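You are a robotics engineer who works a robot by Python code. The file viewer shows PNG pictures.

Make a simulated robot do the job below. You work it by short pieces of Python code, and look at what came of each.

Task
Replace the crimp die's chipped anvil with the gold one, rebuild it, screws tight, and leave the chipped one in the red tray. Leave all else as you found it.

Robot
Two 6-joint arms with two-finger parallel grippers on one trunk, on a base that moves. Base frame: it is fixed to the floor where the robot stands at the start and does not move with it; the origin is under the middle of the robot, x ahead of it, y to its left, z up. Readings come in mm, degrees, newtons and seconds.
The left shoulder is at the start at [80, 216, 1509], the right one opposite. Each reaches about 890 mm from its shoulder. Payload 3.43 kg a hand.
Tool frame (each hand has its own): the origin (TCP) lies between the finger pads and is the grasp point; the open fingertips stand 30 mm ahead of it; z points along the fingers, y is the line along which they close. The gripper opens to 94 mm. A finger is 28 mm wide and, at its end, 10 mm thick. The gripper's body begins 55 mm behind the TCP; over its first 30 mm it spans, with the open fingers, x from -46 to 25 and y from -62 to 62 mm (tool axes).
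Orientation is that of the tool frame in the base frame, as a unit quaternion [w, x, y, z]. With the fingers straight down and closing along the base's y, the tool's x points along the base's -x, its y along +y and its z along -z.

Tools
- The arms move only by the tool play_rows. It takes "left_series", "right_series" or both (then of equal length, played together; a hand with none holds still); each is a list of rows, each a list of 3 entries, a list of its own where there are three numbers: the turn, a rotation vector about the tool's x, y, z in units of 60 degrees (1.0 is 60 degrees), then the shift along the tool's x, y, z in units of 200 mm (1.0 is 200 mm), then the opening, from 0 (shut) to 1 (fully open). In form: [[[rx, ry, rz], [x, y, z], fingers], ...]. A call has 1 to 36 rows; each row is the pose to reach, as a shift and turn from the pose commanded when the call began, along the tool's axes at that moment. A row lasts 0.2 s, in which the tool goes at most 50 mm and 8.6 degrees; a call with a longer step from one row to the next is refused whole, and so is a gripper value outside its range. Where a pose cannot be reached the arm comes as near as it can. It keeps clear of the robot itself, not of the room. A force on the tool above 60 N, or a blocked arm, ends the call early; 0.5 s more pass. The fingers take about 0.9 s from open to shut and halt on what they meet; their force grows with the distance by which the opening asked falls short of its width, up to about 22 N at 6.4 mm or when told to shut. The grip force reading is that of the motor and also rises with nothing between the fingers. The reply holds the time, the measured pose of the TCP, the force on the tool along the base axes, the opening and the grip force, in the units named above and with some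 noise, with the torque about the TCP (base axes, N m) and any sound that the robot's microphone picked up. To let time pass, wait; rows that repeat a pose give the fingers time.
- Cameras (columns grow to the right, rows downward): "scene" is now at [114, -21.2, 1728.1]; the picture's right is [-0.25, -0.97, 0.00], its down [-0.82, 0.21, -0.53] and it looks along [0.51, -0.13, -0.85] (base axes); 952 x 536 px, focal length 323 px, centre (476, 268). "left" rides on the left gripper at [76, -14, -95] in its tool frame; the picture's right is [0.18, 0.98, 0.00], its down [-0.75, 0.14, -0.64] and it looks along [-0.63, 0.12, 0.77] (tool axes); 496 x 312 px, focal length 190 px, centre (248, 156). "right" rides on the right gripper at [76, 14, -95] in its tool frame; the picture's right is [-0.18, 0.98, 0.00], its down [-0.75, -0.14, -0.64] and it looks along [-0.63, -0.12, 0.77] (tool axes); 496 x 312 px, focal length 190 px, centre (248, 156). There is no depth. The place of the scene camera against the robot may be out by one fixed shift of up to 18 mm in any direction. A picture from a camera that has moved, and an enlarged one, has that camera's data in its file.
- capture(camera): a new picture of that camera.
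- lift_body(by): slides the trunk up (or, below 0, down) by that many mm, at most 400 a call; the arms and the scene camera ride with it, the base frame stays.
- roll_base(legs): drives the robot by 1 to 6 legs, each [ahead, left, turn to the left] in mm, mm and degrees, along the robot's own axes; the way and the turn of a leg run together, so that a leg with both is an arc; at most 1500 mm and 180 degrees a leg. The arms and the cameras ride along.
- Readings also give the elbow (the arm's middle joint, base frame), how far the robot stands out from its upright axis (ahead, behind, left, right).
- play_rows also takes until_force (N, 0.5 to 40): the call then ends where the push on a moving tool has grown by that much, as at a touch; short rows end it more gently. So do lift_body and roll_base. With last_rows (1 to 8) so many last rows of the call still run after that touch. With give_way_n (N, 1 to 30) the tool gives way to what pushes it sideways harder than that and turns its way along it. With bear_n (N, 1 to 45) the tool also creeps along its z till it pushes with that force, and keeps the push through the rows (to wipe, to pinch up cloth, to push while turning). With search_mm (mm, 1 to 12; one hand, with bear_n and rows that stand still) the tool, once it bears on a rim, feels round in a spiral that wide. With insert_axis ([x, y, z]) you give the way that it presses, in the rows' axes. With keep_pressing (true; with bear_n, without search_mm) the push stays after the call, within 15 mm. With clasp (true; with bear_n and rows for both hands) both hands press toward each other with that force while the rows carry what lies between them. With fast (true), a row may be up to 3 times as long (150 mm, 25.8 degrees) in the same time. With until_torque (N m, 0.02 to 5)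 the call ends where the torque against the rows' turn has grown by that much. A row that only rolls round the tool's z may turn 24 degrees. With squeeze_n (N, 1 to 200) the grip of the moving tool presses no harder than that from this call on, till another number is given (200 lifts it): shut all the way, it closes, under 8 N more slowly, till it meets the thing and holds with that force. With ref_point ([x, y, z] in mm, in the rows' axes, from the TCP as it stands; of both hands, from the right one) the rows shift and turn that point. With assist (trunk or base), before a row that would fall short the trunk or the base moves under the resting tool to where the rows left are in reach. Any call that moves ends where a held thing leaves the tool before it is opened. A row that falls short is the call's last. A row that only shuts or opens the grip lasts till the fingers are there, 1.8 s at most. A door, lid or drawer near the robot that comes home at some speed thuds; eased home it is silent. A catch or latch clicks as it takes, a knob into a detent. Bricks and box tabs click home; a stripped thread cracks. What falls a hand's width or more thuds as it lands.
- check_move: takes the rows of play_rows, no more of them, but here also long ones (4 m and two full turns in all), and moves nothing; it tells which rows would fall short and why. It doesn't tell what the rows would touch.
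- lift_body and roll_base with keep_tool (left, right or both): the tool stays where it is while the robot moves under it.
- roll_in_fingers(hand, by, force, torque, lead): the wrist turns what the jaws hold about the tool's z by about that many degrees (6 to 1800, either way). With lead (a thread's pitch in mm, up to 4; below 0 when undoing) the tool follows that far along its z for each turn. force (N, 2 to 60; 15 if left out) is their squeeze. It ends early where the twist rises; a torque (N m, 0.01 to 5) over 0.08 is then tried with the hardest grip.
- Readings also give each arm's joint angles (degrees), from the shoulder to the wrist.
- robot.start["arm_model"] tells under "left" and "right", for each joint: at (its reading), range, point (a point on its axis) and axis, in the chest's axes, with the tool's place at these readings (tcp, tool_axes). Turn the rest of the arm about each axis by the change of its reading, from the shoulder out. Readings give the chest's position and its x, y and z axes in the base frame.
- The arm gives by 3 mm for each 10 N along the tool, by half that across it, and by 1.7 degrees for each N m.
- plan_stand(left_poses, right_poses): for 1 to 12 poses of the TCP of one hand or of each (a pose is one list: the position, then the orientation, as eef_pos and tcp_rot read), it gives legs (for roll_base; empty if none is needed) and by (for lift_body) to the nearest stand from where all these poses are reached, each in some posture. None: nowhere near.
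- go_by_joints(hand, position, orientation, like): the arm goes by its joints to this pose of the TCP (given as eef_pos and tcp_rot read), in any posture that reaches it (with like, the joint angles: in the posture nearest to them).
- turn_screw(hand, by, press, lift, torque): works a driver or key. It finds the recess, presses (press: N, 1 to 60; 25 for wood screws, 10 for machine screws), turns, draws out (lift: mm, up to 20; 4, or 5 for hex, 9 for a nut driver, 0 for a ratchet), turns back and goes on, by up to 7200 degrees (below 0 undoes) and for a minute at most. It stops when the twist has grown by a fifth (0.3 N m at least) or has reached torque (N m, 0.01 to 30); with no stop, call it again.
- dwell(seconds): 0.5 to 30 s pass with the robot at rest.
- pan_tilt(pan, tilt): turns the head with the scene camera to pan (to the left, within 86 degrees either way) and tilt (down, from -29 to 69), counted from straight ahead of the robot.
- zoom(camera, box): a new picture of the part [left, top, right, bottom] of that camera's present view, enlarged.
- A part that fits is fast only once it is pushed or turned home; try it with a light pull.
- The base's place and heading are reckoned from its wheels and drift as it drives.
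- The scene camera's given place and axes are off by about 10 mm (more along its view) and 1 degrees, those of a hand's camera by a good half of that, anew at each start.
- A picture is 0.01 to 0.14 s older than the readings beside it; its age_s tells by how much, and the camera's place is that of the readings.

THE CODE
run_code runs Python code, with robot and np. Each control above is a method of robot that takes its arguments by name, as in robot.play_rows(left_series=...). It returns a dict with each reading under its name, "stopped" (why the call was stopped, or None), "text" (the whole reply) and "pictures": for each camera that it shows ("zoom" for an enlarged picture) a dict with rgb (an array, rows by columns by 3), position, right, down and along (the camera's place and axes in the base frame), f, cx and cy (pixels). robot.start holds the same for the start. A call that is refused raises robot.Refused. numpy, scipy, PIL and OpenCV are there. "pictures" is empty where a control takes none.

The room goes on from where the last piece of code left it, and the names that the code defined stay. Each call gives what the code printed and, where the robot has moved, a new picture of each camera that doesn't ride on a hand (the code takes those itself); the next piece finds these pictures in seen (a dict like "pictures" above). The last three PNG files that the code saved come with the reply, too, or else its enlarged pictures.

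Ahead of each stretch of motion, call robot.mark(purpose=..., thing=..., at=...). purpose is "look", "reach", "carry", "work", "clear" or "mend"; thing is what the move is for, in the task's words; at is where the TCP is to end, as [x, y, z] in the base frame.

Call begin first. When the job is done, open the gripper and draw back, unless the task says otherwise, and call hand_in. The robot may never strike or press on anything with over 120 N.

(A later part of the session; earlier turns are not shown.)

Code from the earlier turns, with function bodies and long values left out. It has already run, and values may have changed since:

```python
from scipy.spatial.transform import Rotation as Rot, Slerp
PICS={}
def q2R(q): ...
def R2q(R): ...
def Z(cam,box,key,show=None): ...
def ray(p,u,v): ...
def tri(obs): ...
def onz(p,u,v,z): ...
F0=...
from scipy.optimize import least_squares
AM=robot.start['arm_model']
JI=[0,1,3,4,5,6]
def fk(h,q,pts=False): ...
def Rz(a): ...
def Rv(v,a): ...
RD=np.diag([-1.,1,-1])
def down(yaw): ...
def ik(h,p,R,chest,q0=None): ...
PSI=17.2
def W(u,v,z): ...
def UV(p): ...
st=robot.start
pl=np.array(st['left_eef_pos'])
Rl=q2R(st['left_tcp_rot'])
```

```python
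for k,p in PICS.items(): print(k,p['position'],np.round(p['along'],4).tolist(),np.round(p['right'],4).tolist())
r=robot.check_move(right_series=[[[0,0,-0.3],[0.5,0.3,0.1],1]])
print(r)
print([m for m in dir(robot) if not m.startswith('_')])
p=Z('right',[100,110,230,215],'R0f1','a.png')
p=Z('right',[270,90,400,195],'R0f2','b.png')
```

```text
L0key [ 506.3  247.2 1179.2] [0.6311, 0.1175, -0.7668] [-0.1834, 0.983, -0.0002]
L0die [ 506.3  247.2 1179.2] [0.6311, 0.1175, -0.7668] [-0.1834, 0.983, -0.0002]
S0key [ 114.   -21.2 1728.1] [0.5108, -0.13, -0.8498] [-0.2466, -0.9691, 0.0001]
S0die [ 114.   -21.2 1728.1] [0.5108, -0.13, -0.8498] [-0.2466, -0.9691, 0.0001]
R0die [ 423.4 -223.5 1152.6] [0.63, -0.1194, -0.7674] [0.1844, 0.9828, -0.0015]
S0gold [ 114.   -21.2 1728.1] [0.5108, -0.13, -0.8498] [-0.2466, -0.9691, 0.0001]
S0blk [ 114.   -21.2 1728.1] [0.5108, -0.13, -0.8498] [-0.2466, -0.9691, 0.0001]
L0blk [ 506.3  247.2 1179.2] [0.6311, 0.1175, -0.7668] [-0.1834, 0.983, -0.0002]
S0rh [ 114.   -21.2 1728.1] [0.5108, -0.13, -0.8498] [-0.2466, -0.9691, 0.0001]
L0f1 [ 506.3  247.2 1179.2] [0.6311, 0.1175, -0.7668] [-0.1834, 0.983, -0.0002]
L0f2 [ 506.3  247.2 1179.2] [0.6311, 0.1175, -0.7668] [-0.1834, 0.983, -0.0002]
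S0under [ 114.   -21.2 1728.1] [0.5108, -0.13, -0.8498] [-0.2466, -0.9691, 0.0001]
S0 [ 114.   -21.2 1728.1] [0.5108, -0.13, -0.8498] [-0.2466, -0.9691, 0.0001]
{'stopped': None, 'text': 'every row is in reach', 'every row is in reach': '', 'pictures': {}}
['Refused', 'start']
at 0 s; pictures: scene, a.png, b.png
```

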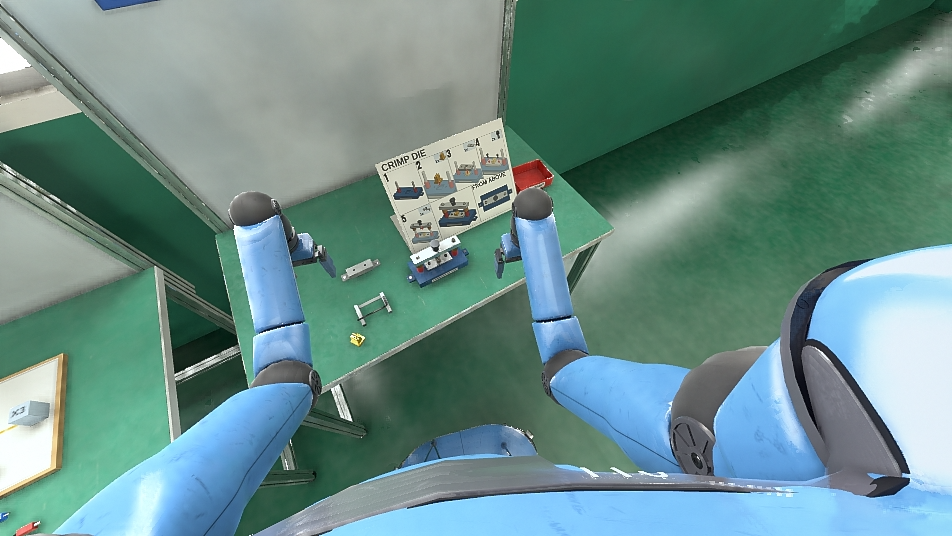

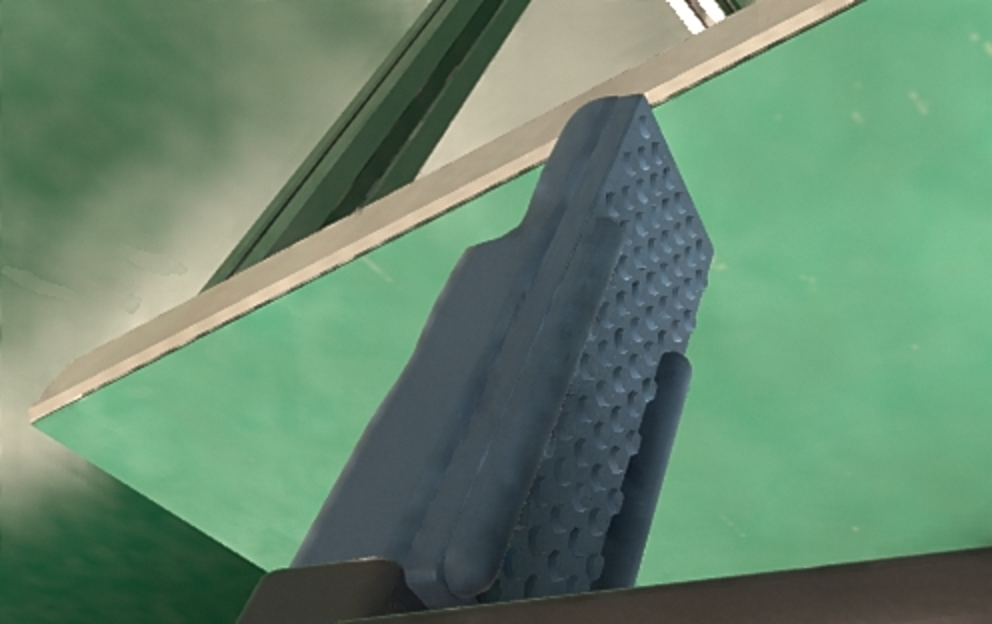

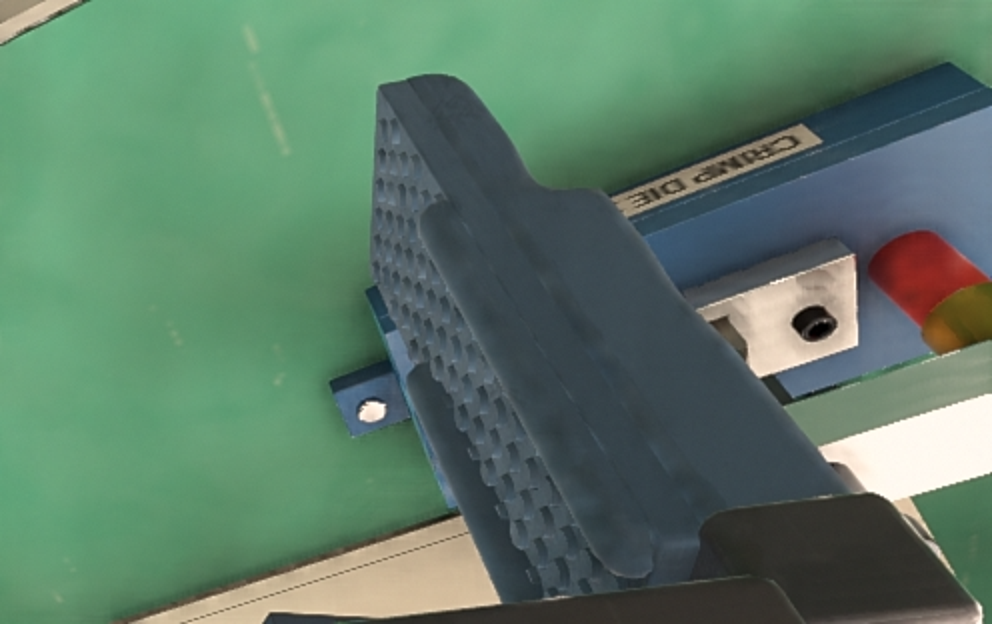

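```python
ST=dict(robot.start); LOG=[]
CMD={h:(np.array(ST[h+'_eef_pos']),q2R(ST[h+'_tcp_rot'])) for h in ('left','right')}
GR={'left':1.0,'right':1.0}
def pose(h): return np.array(ST[h+'_eef_pos']),q2R(ST[h+'_tcp_rot'])
def camT(p):
    M=np.c_[p['right'],p['down'],p['along']];U,_,V=np.linalg.svd(M);return np.array(p['position'],float),U@V
MS={'left':[],'right':[]}
def upd(r,show=True,hs=('left','right')):
    for k,v in r.items():
        if k!='pictures': ST[k]=v
    LOG.append({k:v for k,v in r.items() if k!='pictures'})
    for h in ('left','right'):
        if h+'_eef_pos' in r:
            c,Rc=camT(robot.capture(camera=h)['pictures'][h]);p,R=pose(h)
            MS[h].append((R.T@(c-p),R.T@Rc))
    if show:
        print('t',r.get('time_s'),'stopped:',r['stopped'],{k:v for k,v in r.items() if k not in robot.start})
        for h in hs:
            p,R=pose(h)
            print(' ',h,'uv',UV(p),'F',UV(ST[h+'_contact_force']),'M',UV(ST[h+'_moment']),'w',ST[h+'_grip_width'],'gf',ST[h+'_gripper_force'],'q',ST[h+'_joint angles'])
    return r
def plan(p0,R0,g0,wps,v=40,w=7.5,blend=2.0,n=None):
    # wps: (p,R,g[,v]) ; None keeps the value
    P=[np.array(p0,float)];Rs=[R0];G=[g0];S=[0]
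    for wp in wps:
        p=P[-1] if wp[0] is None else np.array(wp[0],float);R=Rs[-1] if wp[1] is None else wp[1];g=G[-1] if wp[2] is None else wp[2]
        vv=wp[3] if len(wp)>3 else v
        a=np.degrees(Rot.from_matrix(Rs[-1].T@R).magnitude())
        S.append(S[-1]+max(np.linalg.norm(p-P[-1])/vv,a/w,abs(g-G[-1])/0.22,0.05));P.append(p);Rs.append(R);G.append(g)
    P=np.array(P);sl=Slerp(S,Rot.from_matrix(np.array(Rs)))
    T=S[-1]+blend
    if n is None: n=int(np.ceil(T))
    out=[]
    for i in range(1,n+1):
        t=T*i/n;ts=np.clip(np.linspace(t-blend,t,21),0,S[-1])
        p=np.array([np.interp(ts,S,P[:,k]).mean() for k in range(3)])
        out.append((p,sl(ts).mean().as_matrix(),float(np.interp(min(t,S[-1]),S,G))))
    return out
def torows(p0,R0,poses):
    return [[(np.degrees(Rot.from_matrix(R0.T@R).as_rotvec())/60).tolist(),(R0.T@(p-p0)/200).tolist(),float(np.clip(g,0,1))] for p,R,g in poses]
def play(ps,show=True,check=False,**kw):
    n=len(next(iter(ps.values())))
    if check:
        k=max(1,int(np.ceil(n/34)))
        t=robot.check_move(**{h+'_series':torows(*CMD[h],x[::-1][::k][::-1]) for h,x in ps.items()})['text'];print(n,'rows:',t)
        if check=='only' or 'every row is in reach' not in t: return None
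    for i in range(0,n,36):
        r=robot.play_rows(**{h+'_series':torows(*CMD[h],x[i:i+36]) for h,x in ps.items()},**kw)
        upd(r,show and (i+36>=n or bool(r['stopped'])),tuple(ps))
        for h,x in ps.items():
            e=x[i:i+36][-1];GR[h]=e[2]
            if r['stopped'] or any(k in kw for k in('bear_n','give_way_n')): CMD[h]=tcp(h)
            else: CMD[h]=(e[0],e[1])
        if r['stopped']: break
    return r
def tcp(h): return pose(h)
def go(left=None,right=None,v=40,w=7.5,blend=2.0,hold=0,**kw):
    d={h:x for h,x in (('left',left),('right',right)) if x is not None}
    n=max(len(plan(*CMD[h],GR[h],x,v,w,blend)) for h,x in d.items())
    ps={h:plan(*CMD[h],GR[h],x,v,w,blend,n) for h,x in d.items()}
    for h in ps: ps[h]+= [ps[h][-1]]*hold
    return play(ps,**kw)
def mark(purpose,thing,at): robot.mark(purpose=purpose,thing=thing,at=[round(float(a),1) for a in at])
upd(robot.start,False)
HD=20;B=W(225,-205,0)
pre=lambda p,R:(Rz(-HD)@(p-B),Rz(-HD)@R)
pr,Rr=pre(W(585,-320,1035),down(PSI+25));pl,Rl=pre(W(570,260,1045),down(PSI-10))
print(pr,pl)
mark('reach','crimp die top plate',pr)
r=go(left=[(pl,Rl,0.5)],right=[(pr,Rr,1.0)],check=True)
if r and not r['stopped']:
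    vv=Rz(-HD/2)@B/np.sinc(HD/360)
    mark('reach','crimp die top plate',W(585,-320,1035))
    r=upd(robot.roll_base(legs=[[float(vv[0]),float(vv[1]),HD]]))
    print(r['text'])
    Z('left',None,'L1','a.png');Z('right',None,'R1','b.png')
```

```text
[ 353.95 -132.45 1035.  ] [ 367.3   447.59 1045.  ]
10 rows: left hand would fall short: row 5, 6 (row 5: joint 5 at its end (1 is at the shoulder); short by 25.0 mm and 1.0 degrees; another posture of the arm reaches the last pose; with assist the robot looks for a place from which the rows are in reach)
at 0 s; pictures: scene
```

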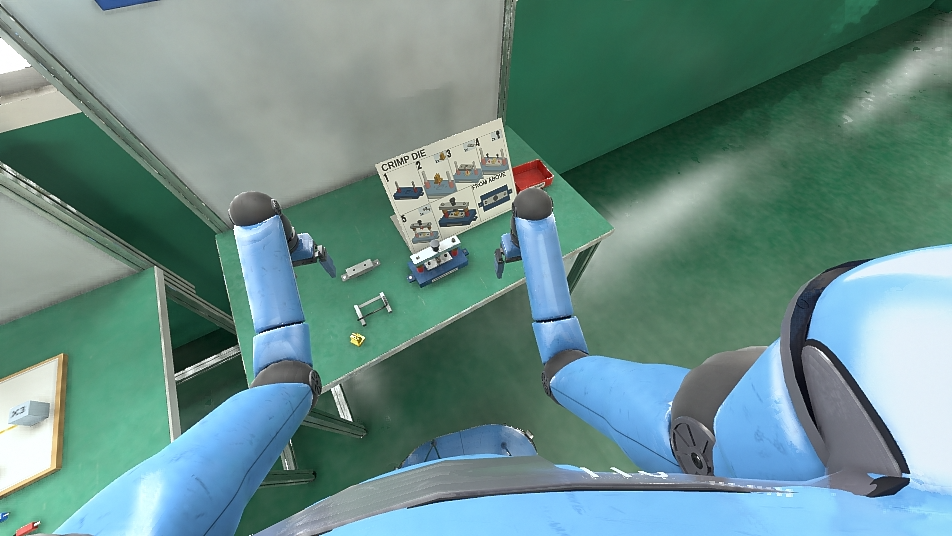

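```python
pr,Rr=pre(W(585,-335,1030),down(PSI+25));pl,Rl=pre(W(570,260,1005),down(PSI-10))
mark('reach','crimp die top plate',pr)
r=go(left=[(pl,Rl,0.5)],right=[(pr,Rr,1.0)],check=True)
if r and not r['stopped']:
    vv=Rz(-HD/2)@B/np.sinc(HD/360)
    mark('reach','crimp die top plate',W(585,-335,1030))
    r=upd(robot.roll_base(legs=[[float(vv[0]),float(vv[1]),HD]]))
    print(r['text'])
    Z('left',None,'L1','a.png');Z('right',None,'R1','b.png')
```

```text
10 rows: every row is in reach
t 2.5 stopped: None {"left joints allow a turn about the tool's z of": [120.0, -220.0], "right joints allow a turn about the tool's z of": [180.0, -160.0]}
  left uv [ 483.06  318.08 1003.  ] F [ 0.19 -0.06 -0.5 ] M [-0.02 -0.   -0.01] w 46.9 gf 0.0 q [39.1, 2.9, 0.0, 104.6, 0.2, -107.6, -51.8]
  right uv [ 294.95 -246.33 1031.4 ] F [-0.53 -0.36 -0.5 ] M [0.   0.01 0.02] w 94.0 gf 0.0 q [-13.8, -9.7, 0.0, 122.7, -0.1, -113.1, -8.4]
t 5.7 stopped: None {}
  left uv [ 579.72  253.61 1004.  ] F [ 0.85  0.05 -0.3 ] M [-0.   -0.01 -0.02] w 46.9 gf 0.1 q [39.1, 2.9, 0.0, 104.7, 0.2, -107.6, -51.7]
  right uv [ 589.73 -344.39 1029.3 ] F [ 0.11 -0.66 -1.1 ] M [-0.01  0.    0.01] w 94.0 gf 0.1 q [-13.8, -9.7, 0.0, 122.7, 0.0, -113.1, -8.4]
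time_s: 5.7
left_eef_pos: [478.8, 413.7, 1004.0]
left_tcp_rot: [0.0, -0.058, 0.998, -0.001]
left_contact_force: [0.8, 0.3, -0.3]
left_moment: [0.0, -0.01, -0.02]
left_grip_width: 46.9
left_gripper_force: 0.1
left_joint angles: [39.1, 2.9, 0.0, 104.7, 0.2, -107.6, -51.7]
left_elbow: [313.3, 145.4, 1147.0]
right_eef_pos: [665.2, -154.6, 1029.3]
right_tcp_rot: [0.0, -0.354, 0.935, 0.0]
right_contact_force: [0.3, -0.6, -1.1]
right_moment: [-0.01, 0.0, 0.01]
right_grip_width: 94.0
right_gripper_force: 0.1
right_joint angles: [-13.8, -9.7, 0.0, 122.7, 0.0, -113.1, -8.4]
right_elbow: [406.1, -317.9, 1146.1]
trunk travel left (down, up): [-840.0, 0.0]
robot x, y, heading: [281.6, -131.9, 19.3]
stands out: [421.0, 353.0, 502.0, 369.0]
chest position: [281.0, -129.7, 1507.9]
chest axes: [[0.9438, 0.3304, -0.0009], [-0.3304, 0.9438, 0.0004], [0.0009, -0.0001, 1.0]]
head pan, tilt: [-14.3, 58.2]
at 6 s; pictures: scene, a.png, b.png
```

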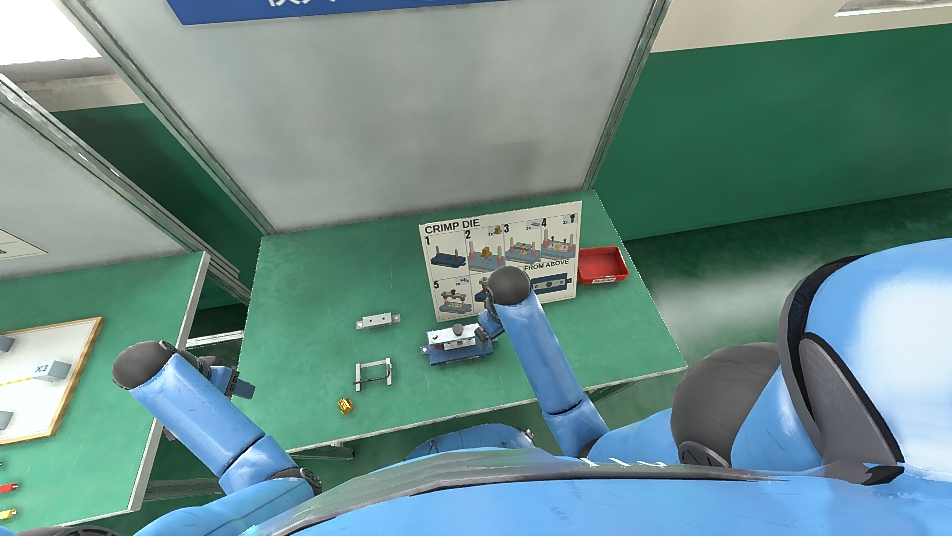

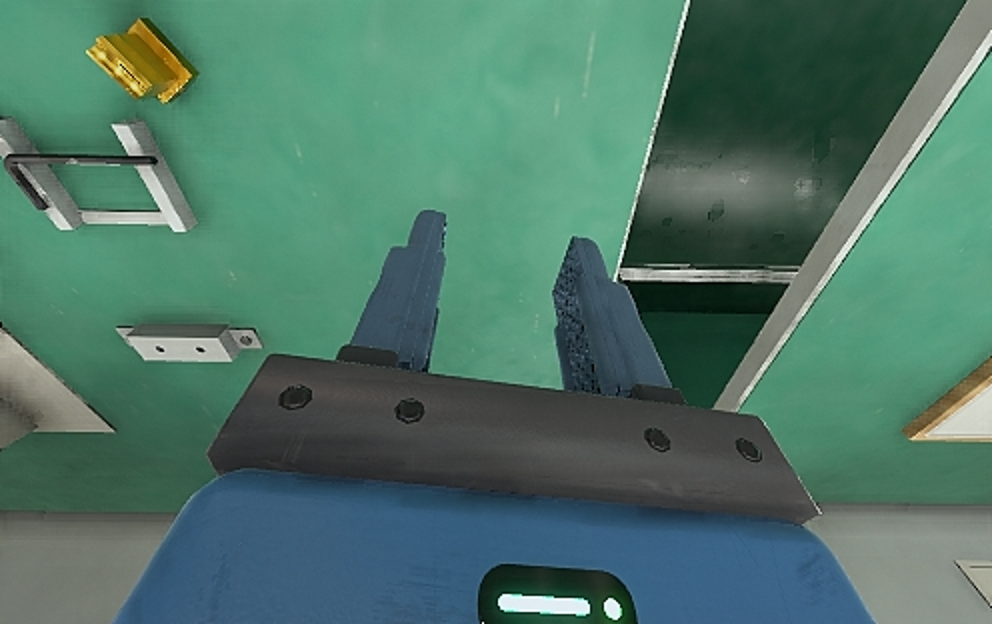

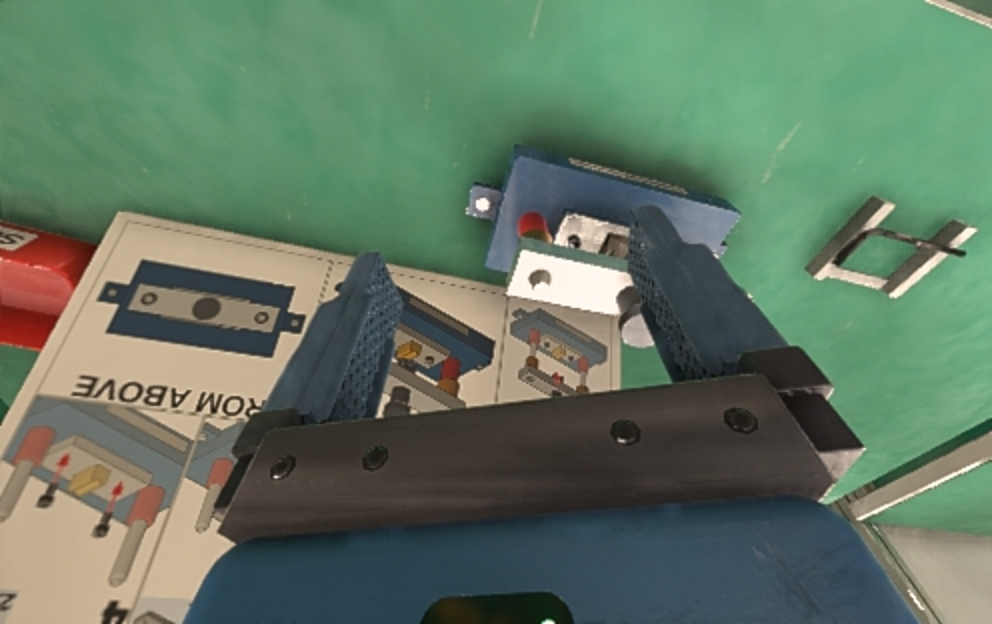

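```python
for h in MS:
    for a,b in MS[h]: print(h,a,np.degrees(Rot.from_matrix(b).as_rotvec()))
def ZC(cam,u,v,k,key,show=None):
    # u,v as displayed (hand cameras at 2x)
    w,h=(952,536) if cam=='scene' else (496,312)
    if cam!='scene': u,v=u/2,v/2
    a,b=w/k/2,h/k/2
    u=np.clip(u,a,w-a);v=np.clip(v,b,h-b)
    return Z(cam,[round(u-a),round(v-b),round(u+a),round(v+b)],key,show)
ZC('right',605,240,3,'R1die','a.png')
ZC('right',895,245,5,'R1key','b.png')
ZC('scene',458,340,9,'S1die','c.png')
```

```text
left [ 75.93 -14.85 -94.7 ] [-33.2  -27.65  76.08]
left [ 77.51 -11.91 -95.19] [-33.26 -27.66  76.04]
left [ 77.22 -15.65 -94.16] [-33.19 -27.64  76.  ]
right [ 76.33  13.15 -94.4 ] [-28.87 -34.87  95.94]
right [ 76.75  15.16 -93.39] [-28.94 -35.13  95.94]
right [ 77.29  16.14 -95.  ] [-28.85 -34.74  96.15]
at 6 s; pictures: a.png, b.png, c.png
```

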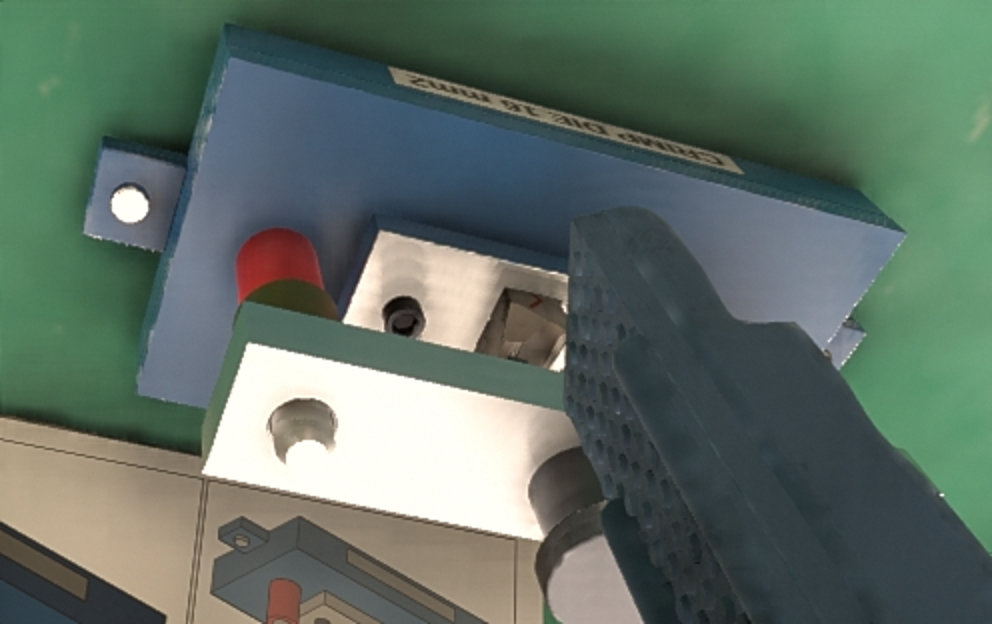

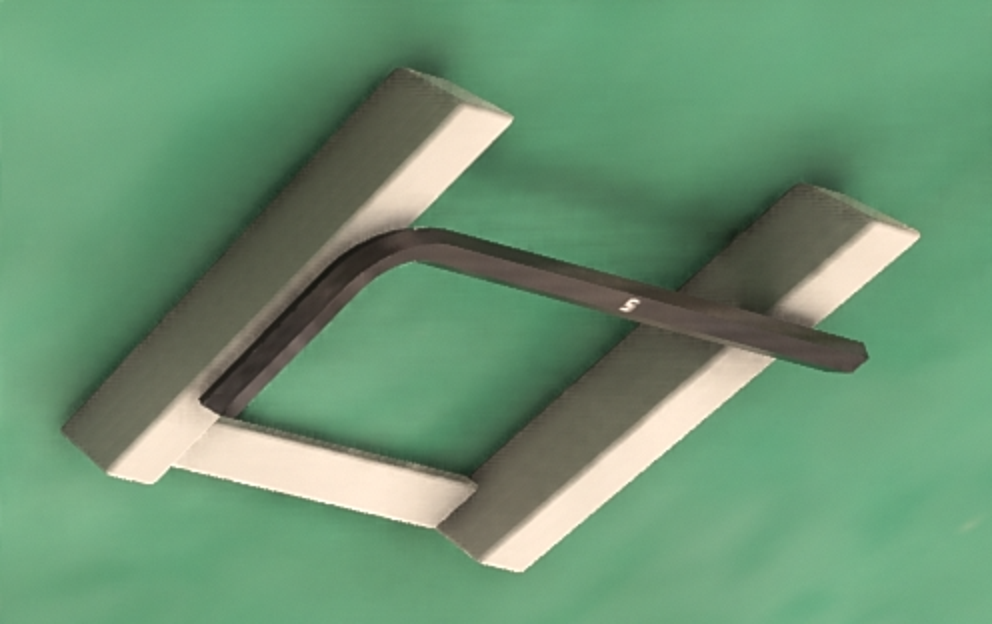

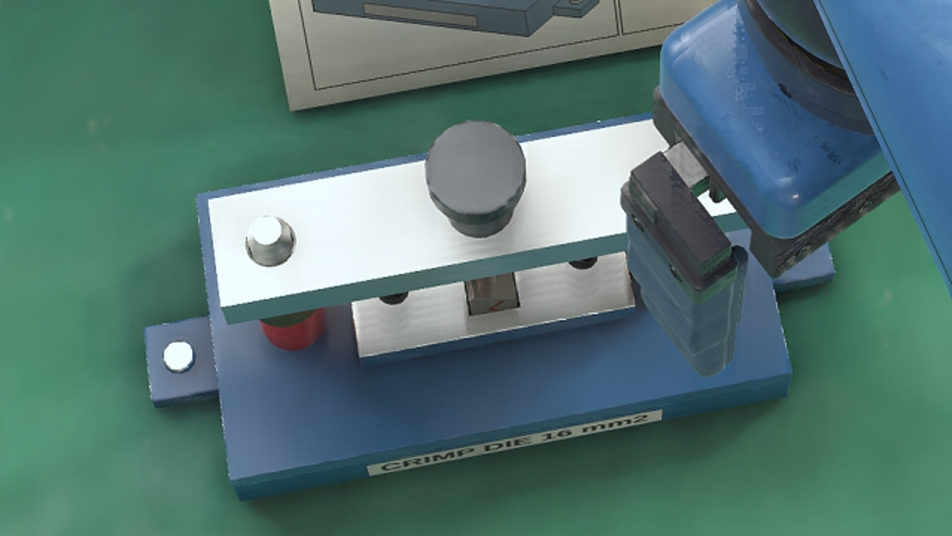

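```python
ZC('left',100,178,4.5,'L1key','a.png')
ZC('left',142,60,6,'L1gold','b.png')
ZC('scene',366,386,8,'S1key','c.png')
```

```text
at 6 s; pictures: a.png, b.png, c.png
```

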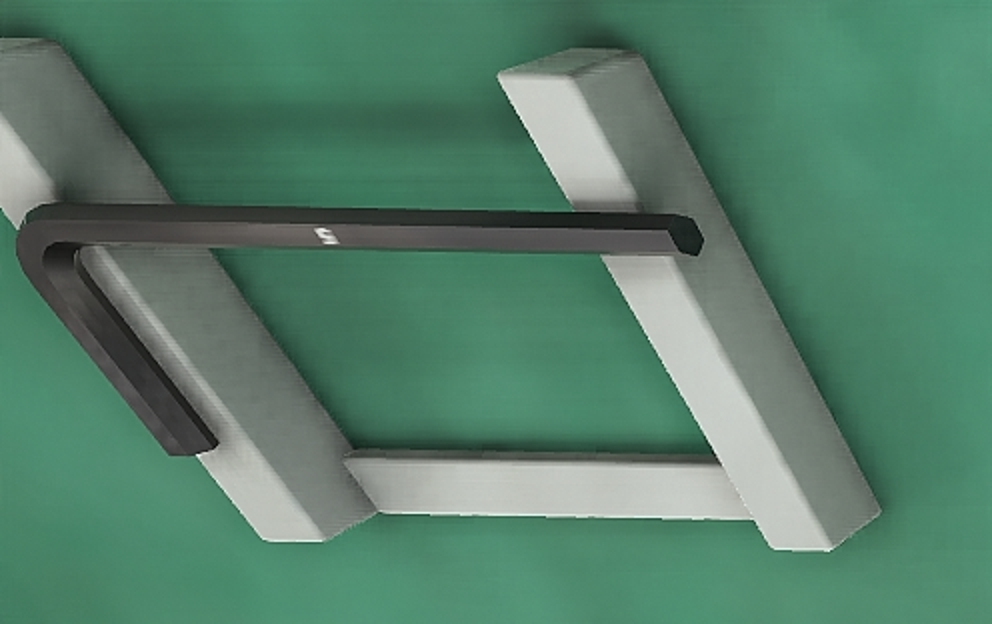

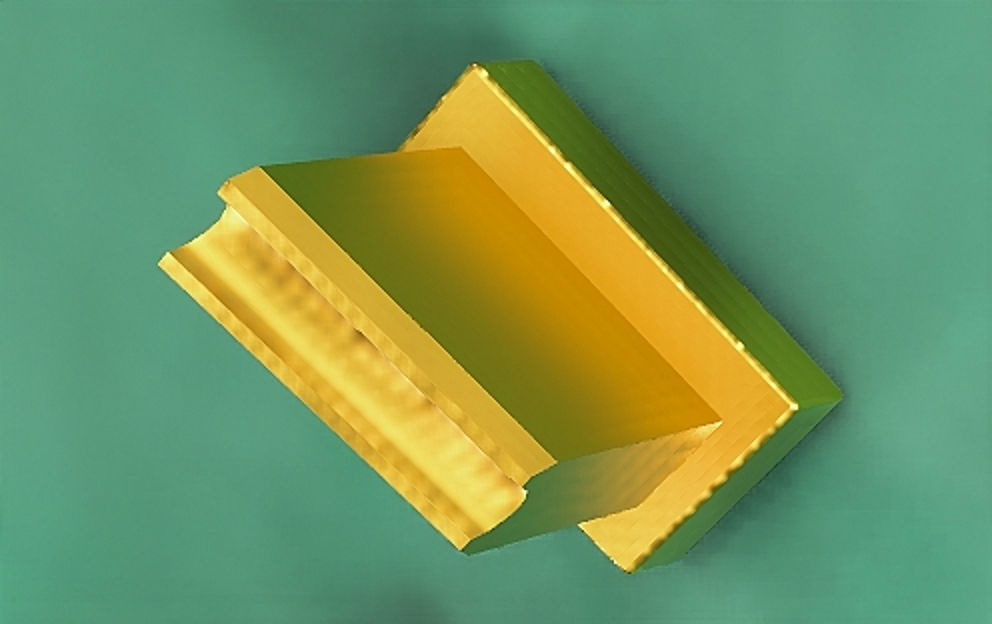

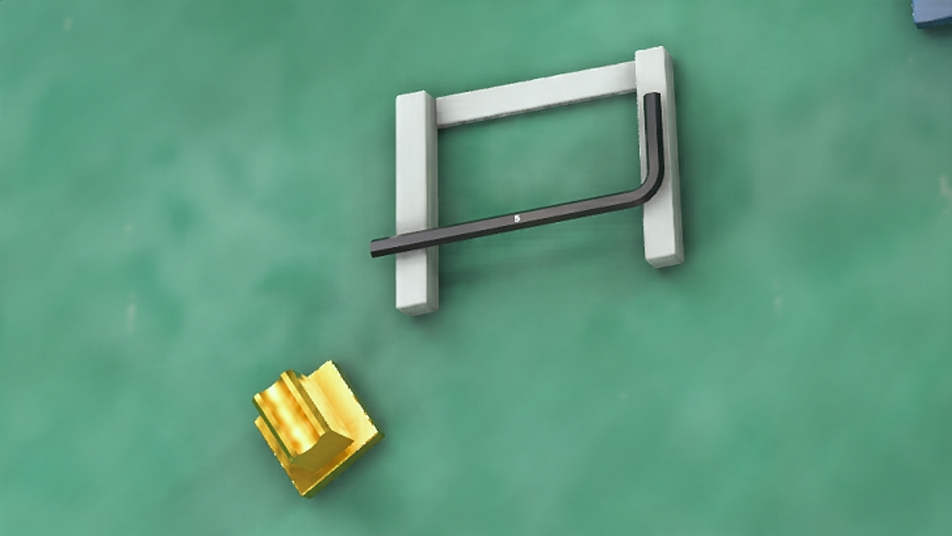

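```python
ZC('left',190,342,6,'L1blk','a.png')
ZC('left',505,265,4,'L1f','b.png')
ZC('scene',495,290,3.2,'S1wide','c.png')
```

```text
at 6 s; pictures: a.png, b.png, c.png
```

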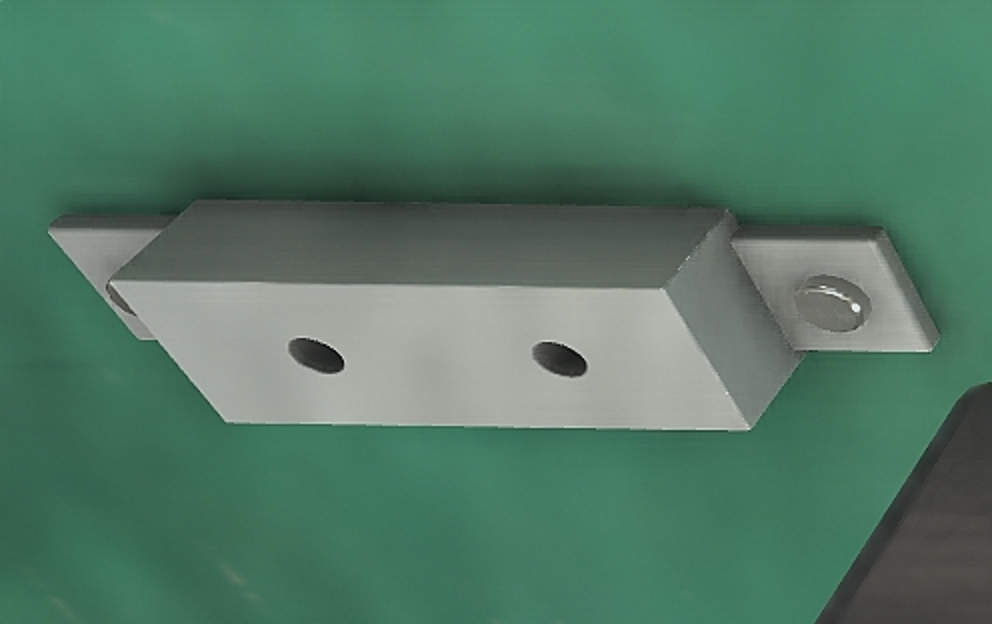

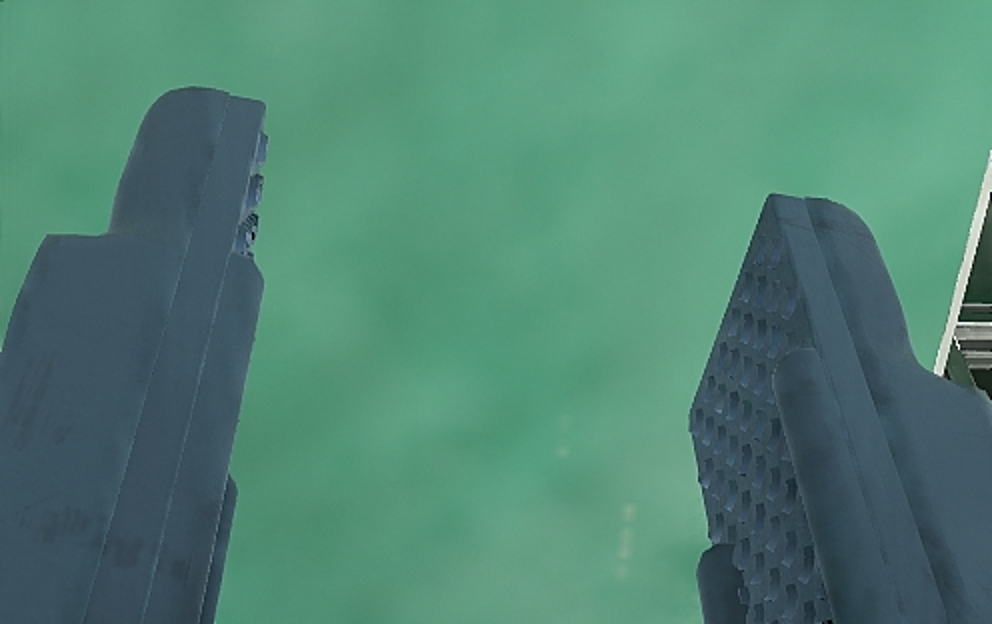

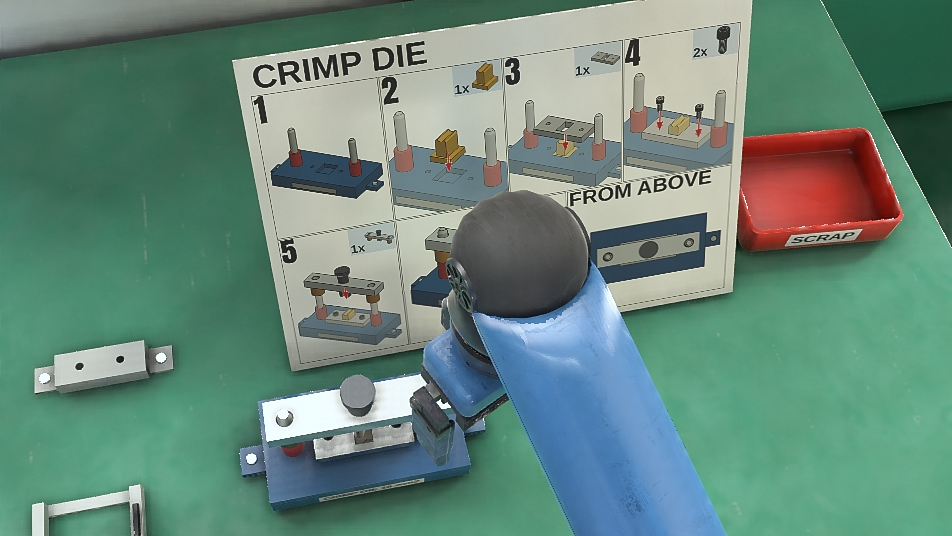

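```python
def mount(h):
    return np.array([76.4,-14.2 if h=='left' else 14.2,-94.7]),MR[h]
MR={}
for h,s in(('left',1),('right',-1)):
    al=np.array([-0.6306,0.1180*s,0.7671]);al/=np.linalg.norm(al);rt=np.cross(al,[0,0,1]);rt/=np.linalg.norm(rt)
    MR[h]=np.c_[rt,np.cross(al,rt),al]
    print(h,[np.degrees(Rot.from_matrix(MR[h].T@b).as_rotvec()) for a,b in MS[h]])
def pic_tcp(p):
    c,Rc=camT(p);t,M=mount(p['cam']);R=Rc@M.T;return c-R@t,R
def tcp(h): return pic_tcp(Z(h,None,'tmp'))
for h in CMD: CMD[h]=tcp(h)
PAR={};VAL={};OBS=[]
def par(**k):
    for n,(m,s) in k.items(): PAR[n]=(m,s);VAL.setdefault(n,m)
for c,st_,sr in(('scene',10,1),('left',4,.5),('right',4,.5)):
    for a in 'xyz': par(**{c+'t'+a:(0,st_),c+'r'+a:(0,sr)})
par(ox=(0,5),oy=(0,5),oth=(0,.7),TZ0=(843,20),du=(633,30),dv=(-241,30),dth=(0,5),BA=(45,9),BB=(85,9),BH=(24,9),TA=(16,5),TB=(75,9),TZ=(93,9),TT=(16,9),PB=(58,9),PZ=(103,9),
    RA=(20,5),RB=(42,5),RZ=(34,5),SB=(28,5),EB=(97,9),EZ=(10,5),KZ=(120,15),FX=(13,2),FO=(1,2),FZ=(30,.7),
    ku=(575,30),kv=(-40,30),kth=(0,5),kz=(25,10),KL=(82.5,8),KS=(30.5,8),KM=(40,10),
    bu=(707,30),bv=(-12,30),bth=(0,5),bA=(12,5),bB=(35,9),bH=(20,9),bS=(16,5),
    gu=(534,30),gv=(70,30),gth=(30,20),gA=(15,5),gB=(14,5),gH=(6,3),pA=(12,5),pB=(7,3),pH=(30,9),pT=(33,9),pC=(5,3))
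def campose(p,V):
    if 'T' not in p: p['T']=camT(p)
    c,Rc=p['T'];n=p['cam']
    return c+Rc@np.array([V[n+'t'+a] for a in 'xyz']),Rc@Rot.from_rotvec(np.radians([V[n+'r'+a] for a in 'xyz'])).as_matrix()
def cp(k,V=None):
    V=V or VAL;c,R=campose(PICS[k],V)
    if k[1]=='0' and not k[2:3].isdigit():
        Q=Rz(V['oth']);c=Q@(c-B)+B+np.array([V['ox'],V['oy'],0]);R=Q@R
    return c,R
def proj(k,X,V=None,cR=None):
    p=PICS[k];c,R=cR or cp(k,V);x=(np.array(X)-c)@R;s=1 if p['cam']=='scene' else 2
    return np.stack([(p['cx']+p['f']*x[...,0]/x[...,2])*s,(p['cy']+p['f']*x[...,1]/x[...,2])*s],-1)
def ray(k,u,v):
    p=PICS[k];c,R=cp(k);s=1 if p['cam']=='scene' else 2
    d=R@np.array([(u/s-p['cx'])/p['f'],(v/s-p['cy'])/p['f'],1]);return c,d/np.linalg.norm(d)
def onpl(k,u,v,p0,n):
    c,d=ray(k,u,v);return c+d*((np.array(p0)-c)@n)/(d@n)
def rz(a):
    a=np.radians(a);c,s=np.cos(a),np.sin(a);return np.array([[c,-s,0],[s,c,0],[0,0,1]])
RP=rz(PSI)
def loc(f,x,V=None):
    V=V or VAL;return RP@(rz(V[f+'th'])@np.array(x,float)+np.array([V[f+'u'],V[f+'v'],V['TZ0']]))
def ob(k,f,lst,s=1.5):
    for e in lst: OBS.append((k,f,e[0],compile(e[0],'','eval'),np.array(e[1:3],float),e[3] if len(e)>3 else s))
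def wpt(k,f,code,V):
    x=np.array(eval(code,{},V),float)
    if f=='tool':
        p=PICS[k]
        if 'tcp' not in p: p['tcp']=pic_tcp(p)
        return p['tcp'][0]+p['tcp'][1]@x
    if f=='w': return RP@x
    if isinstance(f,tuple): return f[0]+f[1]@x
    return loc(f,x,V)
def solve(thr=2.5):
    N=list(PAR);m=np.array([PAR[n][0] for n in N],float);s=np.array([PAR[n][1] for n in N],float)
    def f(x):
        V=dict(zip(N,x));C={k:cp(k,V) for k in set(o[0] for o in OBS)}
        return np.r_[np.concatenate([(proj(k,wpt(k,fr,code,V),V,C[k])-uv)/sg for k,fr,_,code,uv,sg in OBS]),(x-m)/s]
    r=least_squares(f,[VAL[n] for n in N],loss='soft_l1',f_scale=2,x_scale=s,max_nfev=25)
    VAL.update({n:float(a) for n,a in zip(N,r.x)});global SD;SD=dict(zip(N,np.sqrt(np.diag(np.linalg.inv(r.jac.T@r.jac)))))
    e=r.fun[:2*len(OBS)].reshape(-1,2);print('rms',np.sqrt((e**2).mean()))
    for o,x in zip(OBS,e):
        if np.abs(x).max()>thr: print('  off',o[0],o[2],x*o[5])
def rep(ns=None): print(', '.join(f'{n}={VAL[n]:.2f}±{SD[n]:.2f}' for n in (ns.split() if ns else PAR)))
ob('S0die','d',[('0,PB,PZ',270,213),('0,-PB,PZ',595,62),('-TA,TB,TZ',250,287),('TA,TB,TZ',209,215),('-TA,-TB,TZ',661,92),('TA,-TB,TZ',615,28),('-BA,BB,BH',296,468),('-BA,BB,0',306,500),('BA,BB,BH',184,273),('-BA,-BB,BH',730,254),('0,EB,EZ',212,406),('0,-EB,EZ',697,171),('-RA,RB,RZ',371,342),('-RA,-RB,RZ',586,236),('0,SB,RZ+6',378,276),('0,-SB,RZ+6',527,205),('0,0,KZ',429,102)])
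ob('L0die','d',[('0,PB,PZ',343,467,4),('-TA,TB,TZ',402,354),('TA,TB,TZ',522,514),('-BA,BB,BH',590,97),('-BA,BB,0',660,76),('BA,BB,BH',822,494),('BA,BB,0',869,455),('0,EB,EZ',799,289),('-RA,RB,RZ',457,263),('-RA,-RB,RZ',109,306),('TA,TB,TZ-TT',573,481)])
ob('R0die','d',[('0,PB,PZ',752,508),('-TA,TB,TZ',818,400),('TA,TB,TZ',799,501),('-BA,BB,BH',643,116),('-BA,BB,0',572,72),('0,EB,EZ',655,210,3),('-RA,RB,RZ',464,295),('RA,RB,RZ',467,403),('0,SB,RZ+6',420,381),('-TA,TB,TZ-TT',757,353)])
ob('R1die','d',[('-BA,-BB,BH',231,57),('-BA,-BB,0',227,23),('-BA,BB,BH',906,233),('-BA,BB,0',860,190),('BA,-BB,BH',138,394),('0,-EB,EZ',129,204),('-RA,-RB,RZ',379,230),('-RA,-RB,BH',374,213),('-TA,-TB,TZ',246,343),('-TA,-TB,TZ-TT',245,301),('TA,-TB,TZ',202,473),('0,-PB,PZ',307,457,4),('0,-SB,RZ+6',404,320,3)])
ob('S1die','d',[('-BA,BB,BH',232,479),('-BA,-BB,BH',791,371),('BA,BB,BH',196,194),('-BA,BB,0',240,501),('-BA,-BB,0',787,397),('0,EB,EZ',178,356),('-TA,TB,TZ',221,306),('TA,TB,TZ',208,199),('-TA,TB,TZ-TT',227,324),('0,PB,PZ',266,230),('-RA,RB,RZ',359,357),('-RA,-RB,RZ',635,305),('0,0,KZ',475,167)])
for k,m_,t_,s_ in [('L0key',(477,215),(760,176),(300,464)),('S0key',(479,325),(297,421),(603,137)),('R1key',(630,305),(852,356),(218,408)),('L1key',(327,236),(686,235),(190,445)),('S1key',(517,218),(372,248),(652,95))]:
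    ob(k,'k',[('0,KM,kz+2.5',*m_),('0,KL,kz',*t_,3),('KS,0,kz',*s_,4)])
ob('L1blk','b',[('-bA,bB,bH',667,288),('-bA,-bB,bH',109,280),('bA,-bB,bH',226,421),('bA,bB,bH',750,430),('0,bS,bH',559,359),('0,-bS,bH',316,355),('-bA,bB,0',729,208),('-bA,-bB,0',195,200)])
ob('S0blk','b',[('-bA,bB,bH',310,349),('-bA,-bB,bH',607,213),('bA,-bB,bH',565,131),('bA,bB,bH',271,264),('0,bS,bH',372,268),('0,-bS,bH',505,207),('-bA,bB,0',331,383),('-bA,-bB,0',624,249)])
ob('L0blk','b',[('-bA,bB,bH',595,254),('bA,bB,bH',631,418),('0,bS,bH',475,351),('0,-bS,bH',251,372),('-bA,bB,0',608,199)])
ob('S1key','g',[('gA,-gB,gH',330,360),('-gA,-gB,gH',381,432),('-gA,gB,gH',305,495),('gA,gB,gH',254,420)])
ob('S0gold','g',[('gA,-gB,gH',463,185),('-gA,-gB,gH',583,250),('-gA,gB,gH',499,372),('gA,gB,gH',376,302),('pA,-pC,pT',412,181),('pA,pC,pT',373,231),('-pA,pB,gH',505,332),('-pA,-pB,gH',548,271)])
ob('L1gold','g',[('-gA,gB,gH',475,64),('gA,gB,gH',796,407),('gA,-gB,gH',630,574),('gA,gB,0',843,398),('-gA,gB,0',533,60),('-pA,pB,pH',261,167),('pA,pB,pH',556,462),('-pA,pB,gH',460,147),('pA,pB,gH',722,422),('-pA,pC,pT',228,181),('-pA,-pC,pT',158,263),('pA,-pC,pT',464,550),('pA,pC,pT',533,478)],2.5)
ob('L0f1','tool',[('FX,47+FO,FZ',376,80),('-FX,47+FO,FZ',301,238)],2.5)
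ob('L0f2','tool',[('FX,-47-FO,FZ',650,65),('-FX,-47-FO,FZ',650,252,5)],2.5)
ob('L1f','tool',[('FX,-23.5-FO,FZ',265,102),('FX,23.5+FO,FZ',770,195),('-FX,23.5+FO,FZ',691,415)],2.5)
ob('R0f1','tool',[('FX,-47-FO,FZ',644,95),('-FX,-47-FO,FZ',714,255)],2.5)
ob('R0f2','tool',[('FX,47+FO,FZ',379,85),('-FX,47+FO,FZ',370,270,5)],2.5)
import time;t0=time.time();solve();rep();print(time.time()-t0)
```

```text
left [array([-0.03, -0.1 ,  0.11]), array([-0.08, -0.07,  0.08]), array([-0.02, -0.07,  0.03])]
right [array([ 0.03, -0.01, -0.12]), array([-0.18, -0.12, -0.11]), array([ 0.15, -0.02,  0.07])]
rms 2.899352880162489
  off S0die -BA,-BB,BH [-3.81 -0.87]
  off R0die -BA,BB,0 [ 4.74 -0.49]
  off R1die -BA,BB,0 [-0.92  3.99]
  off S1key 0,KM,kz+2.5 [1.55 5.07]
  off S1key gA,-gB,gH [-1.8   6.65]
  off S1key -gA,-gB,gH [-4.16  6.94]
  off S1key -gA,gB,gH [-2.48  6.21]
  off S1key gA,gB,gH [0.33 7.19]
  off S0gold -gA,gB,gH [-1.95 -8.47]
  off S0gold gA,gB,gH [ 1.81 -5.78]
  off S0gold pA,pC,pT [ 2.09 -5.62]
  off S0gold -pA,pB,gH [ 2.56 -4.99]
  off L0f1 FX,47+FO,FZ [ 12.95 -13.15]
  off L0f1 -FX,47+FO,FZ [ 9.31 -5.32]
  off L0f2 FX,-47-FO,FZ [ 0.22 -9.63]
  off L1f FX,-23.5-FO,FZ [-51.45  25.66]
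  off L1f FX,23.5+FO,FZ [-60.02  21.4 ]
  off L1f -FX,23.5+FO,FZ [-56.49  24.37]
  off R0f1 -FX,-47-FO,FZ [ 6.87 -1.02]
scenetx=1.04±1.62, scenerx=0.01±0.10, scenety=6.87±1.64, scenery=0.18±0.10, scenetz=-10.46±1.79, scenerz=-0.43±0.05, lefttx=2.19±0.49, leftrx=-0.00±0.09, leftty=-0.71±0.67, leftry=0.10±0.09, lefttz=-4.36±1.58, leftrz=-0.52±0.06, righttx=-0.46±0.54, rightrx=-0.60±0.13, rightty=-2.99±0.69, rightry=0.10±0.11, righttz=-4.78±1.54, rightrz=0.15±0.07, ox=1.40±0.25, oy=-2.34±0.41, oth=-0.53±0.04, TZ0=847.70±1.29, du=630.29±0.86, dv=-245.88±0.28, dth=-0.84±0.08, BA=45.05±0.13, BB=84.79±0.14, BH=23.62±0.34, TA=15.98±0.11, TB=76.29±0.15, TZ=92.23±0.32, TT=15.92±0.32, PB=60.18±0.24, PZ=101.92±0.40, RA=18.59±0.17, RB=42.03±0.15, RZ=33.10±0.34, SB=29.04±0.28, EB=97.56±0.23, EZ=9.66±0.48, KZ=120.95±0.79, FX=13.65±0.26, FO=0.05±0.50, FZ=30.16±0.69, ku=577.27±0.85, kv=-49.43±0.53, kth=-0.20±0.31, kz=15.82±0.27, KL=92.70±0.50, KS=32.57±0.45, KM=45.22±0.43, bu=742.47±0.72, bv=-26.05±0.36, bth=-0.58±0.15, bA=14.82±0.10, bB=40.04±0.10, bH=17.45±0.19, bS=17.99±0.13, gu=528.00±0.79, gv=64.52±0.36, gth=30.81±0.24, gA=14.76±0.08, gB=13.44±0.13, gH=7.31±0.28, pA=11.94±0.06, pB=6.58±0.17, pH=29.50±0.35, pT=31.76±0.28, pC=5.47±0.13
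2.7447516918182373
at 6 s; pictures: none, as the robot has not moved
```

```python
def cp(k,V=None):
    V=V or VAL;c,R=campose(PICS[k],V)
    if k[1]=='0' and k[2:3]!='f':
        Q=rz(V['oth']);c=Q@(c-B)+B+np.array([V['ox'],V['oy'],0]);R=Q@R
    return c,R
for c in ('scene','left','right'): par(**{c+'k':(0,.02),c+'f':(0,.01)})
def proj(k,X,V=None,cR=None):
    V=V or VAL;p=PICS[k];c,R=cR or cp(k,V);x=(np.array(X)-c)@R;s=1 if p['cam']=='scene' else 2
    a,b=x[...,0]/x[...,2],x[...,1]/x[...,2];g=1+V[p['cam']+'f']+V[p['cam']+'k']*(a*a+b*b)
    return np.stack([(p['cx']+p['f']*a*g)*s,(p['cy']+p['f']*b*g)*s],-1)
def ray(k,u,v):
    p=PICS[k];c,R=cp(k);s=1 if p['cam']=='scene' else 2
    a0,b0=(u/s-p['cx'])/p['f'],(v/s-p['cy'])/p['f'];a,b=a0,b0
    for i in range(8):
        g=1+VAL[p['cam']+'f']+VAL[p['cam']+'k']*(a*a+b*b);a,b=a0/g,b0/g
    d=R@np.array([a,b,1]);return c,d/np.linalg.norm(d)
solve();rep()
```

```text
rms 1.0307210545005778
  off S1die -BA,-BB,BH [-0.8   4.59]
  off L0key 0,KM,kz+2.5 [7.22 0.06]
  off L1blk -bA,bB,bH [-1.75  4.09]
  off L1blk -bA,bB,0 [1.05 4.35]
  off S0gold -gA,gB,gH [-2.12 -5.66]
  off L0f1 -FX,47+FO,FZ [-7.71  1.61]
scenetx=12.80±2.05, scenerx=-0.08±0.12, scenety=1.46±2.04, scenery=-0.28±0.12, scenetz=-29.84±7.07, scenerz=-0.64±0.05, lefttx=-5.42±0.52, leftrx=-0.07±0.10, leftty=2.25±0.56, leftry=1.04±0.17, lefttz=-6.37±1.39, leftrz=-0.47±0.05, righttx=-3.04±0.59, rightrx=-1.17±0.15, rightty=-2.78±0.67, rightry=-0.51±0.18, righttz=-5.80±1.90, rightrz=0.24±0.07, ox=3.14±0.34, oy=-3.06±0.47, oth=-0.69±0.06, TZ0=853.67±1.16, du=629.22±0.65, dv=-251.29±0.32, dth=-0.78±0.08, BA=45.04±0.13, BB=84.81±0.16, BH=24.44±0.33, TA=16.11±0.11, TB=76.36±0.15, TZ=93.01±0.32, TT=15.97±0.33, PB=60.35±0.23, PZ=102.65±0.39, RA=18.72±0.18, RB=42.12±0.17, RZ=34.06±0.35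, SB=29.02±0.29, EB=97.73±0.26, EZ=10.44±0.49, KZ=121.90±0.81, FX=13.97±0.18, FO=2.01±0.34, FZ=30.27±0.70, ku=576.31±0.71, kv=-54.49±0.54, kth=-0.00±0.32, kz=16.33±0.30, KL=93.25±0.53, KS=32.55±0.48, KM=45.64±0.45, bu=742.17±0.61, bv=-30.99±0.37, bth=-0.84±0.16, bA=14.99±0.10, bB=40.20±0.11, bH=17.36±0.21, bS=18.09±0.13, gu=526.60±0.63, gv=59.62±0.35, gth=31.19±0.22, gA=14.84±0.08, gB=13.62±0.11, gH=7.30±0.29, pA=12.00±0.07, pB=6.71±0.16, pH=29.47±0.37, pT=31.66±0.31, pC=5.51±0.12, scenek=-0.00±0.01, scenef=0.02±0.01, leftk=-0.01±0.00, leftf=-0.03±0.00, rightk=-0.01±0.00, rightf=-0.03±0.01
at 6 s; pictures: none, as the robot has not moved
```

```python
YD=PSI-0.8
p=W(629.5,-250,1022)
mark('reach','crimp die top plate',p)
r=go(right=[(p,down(YD+90),0.65)],check=True)
print(UV(tcp('right')[0]),UV(CMD['right'][0]),np.degrees(Rot.from_matrix(tcp('right')[1]@CMD['right'][1].T).as_rotvec()))
Z('right',None,'R2','a.png')
ZC('right',500,130,2.5,'R2a','b.png')
ZC('right',500,290,2.5,'R2b','c.png')
```

```text
11 rows: every row is in reach
t 8.2 stopped: None {"right joints allow a turn about the tool's z of": [230.0, -110.0]}
  right uv [ 630.46 -250.01 1023.  ] F [-0.61  0.4  -0.8 ] M [-0.   -0.01  0.02] w 60.7 gf 0.0 q [-26.4, 1.6, 0.0, 109.6, 0.0, -111.3, -60.6]
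[ 629.85 -249.32 1023.98] [ 629.5 -250.  1022. ] [-0.02  0.03 -0.08]
at 8 s; pictures: scene, a.png, b.png, c.png
```

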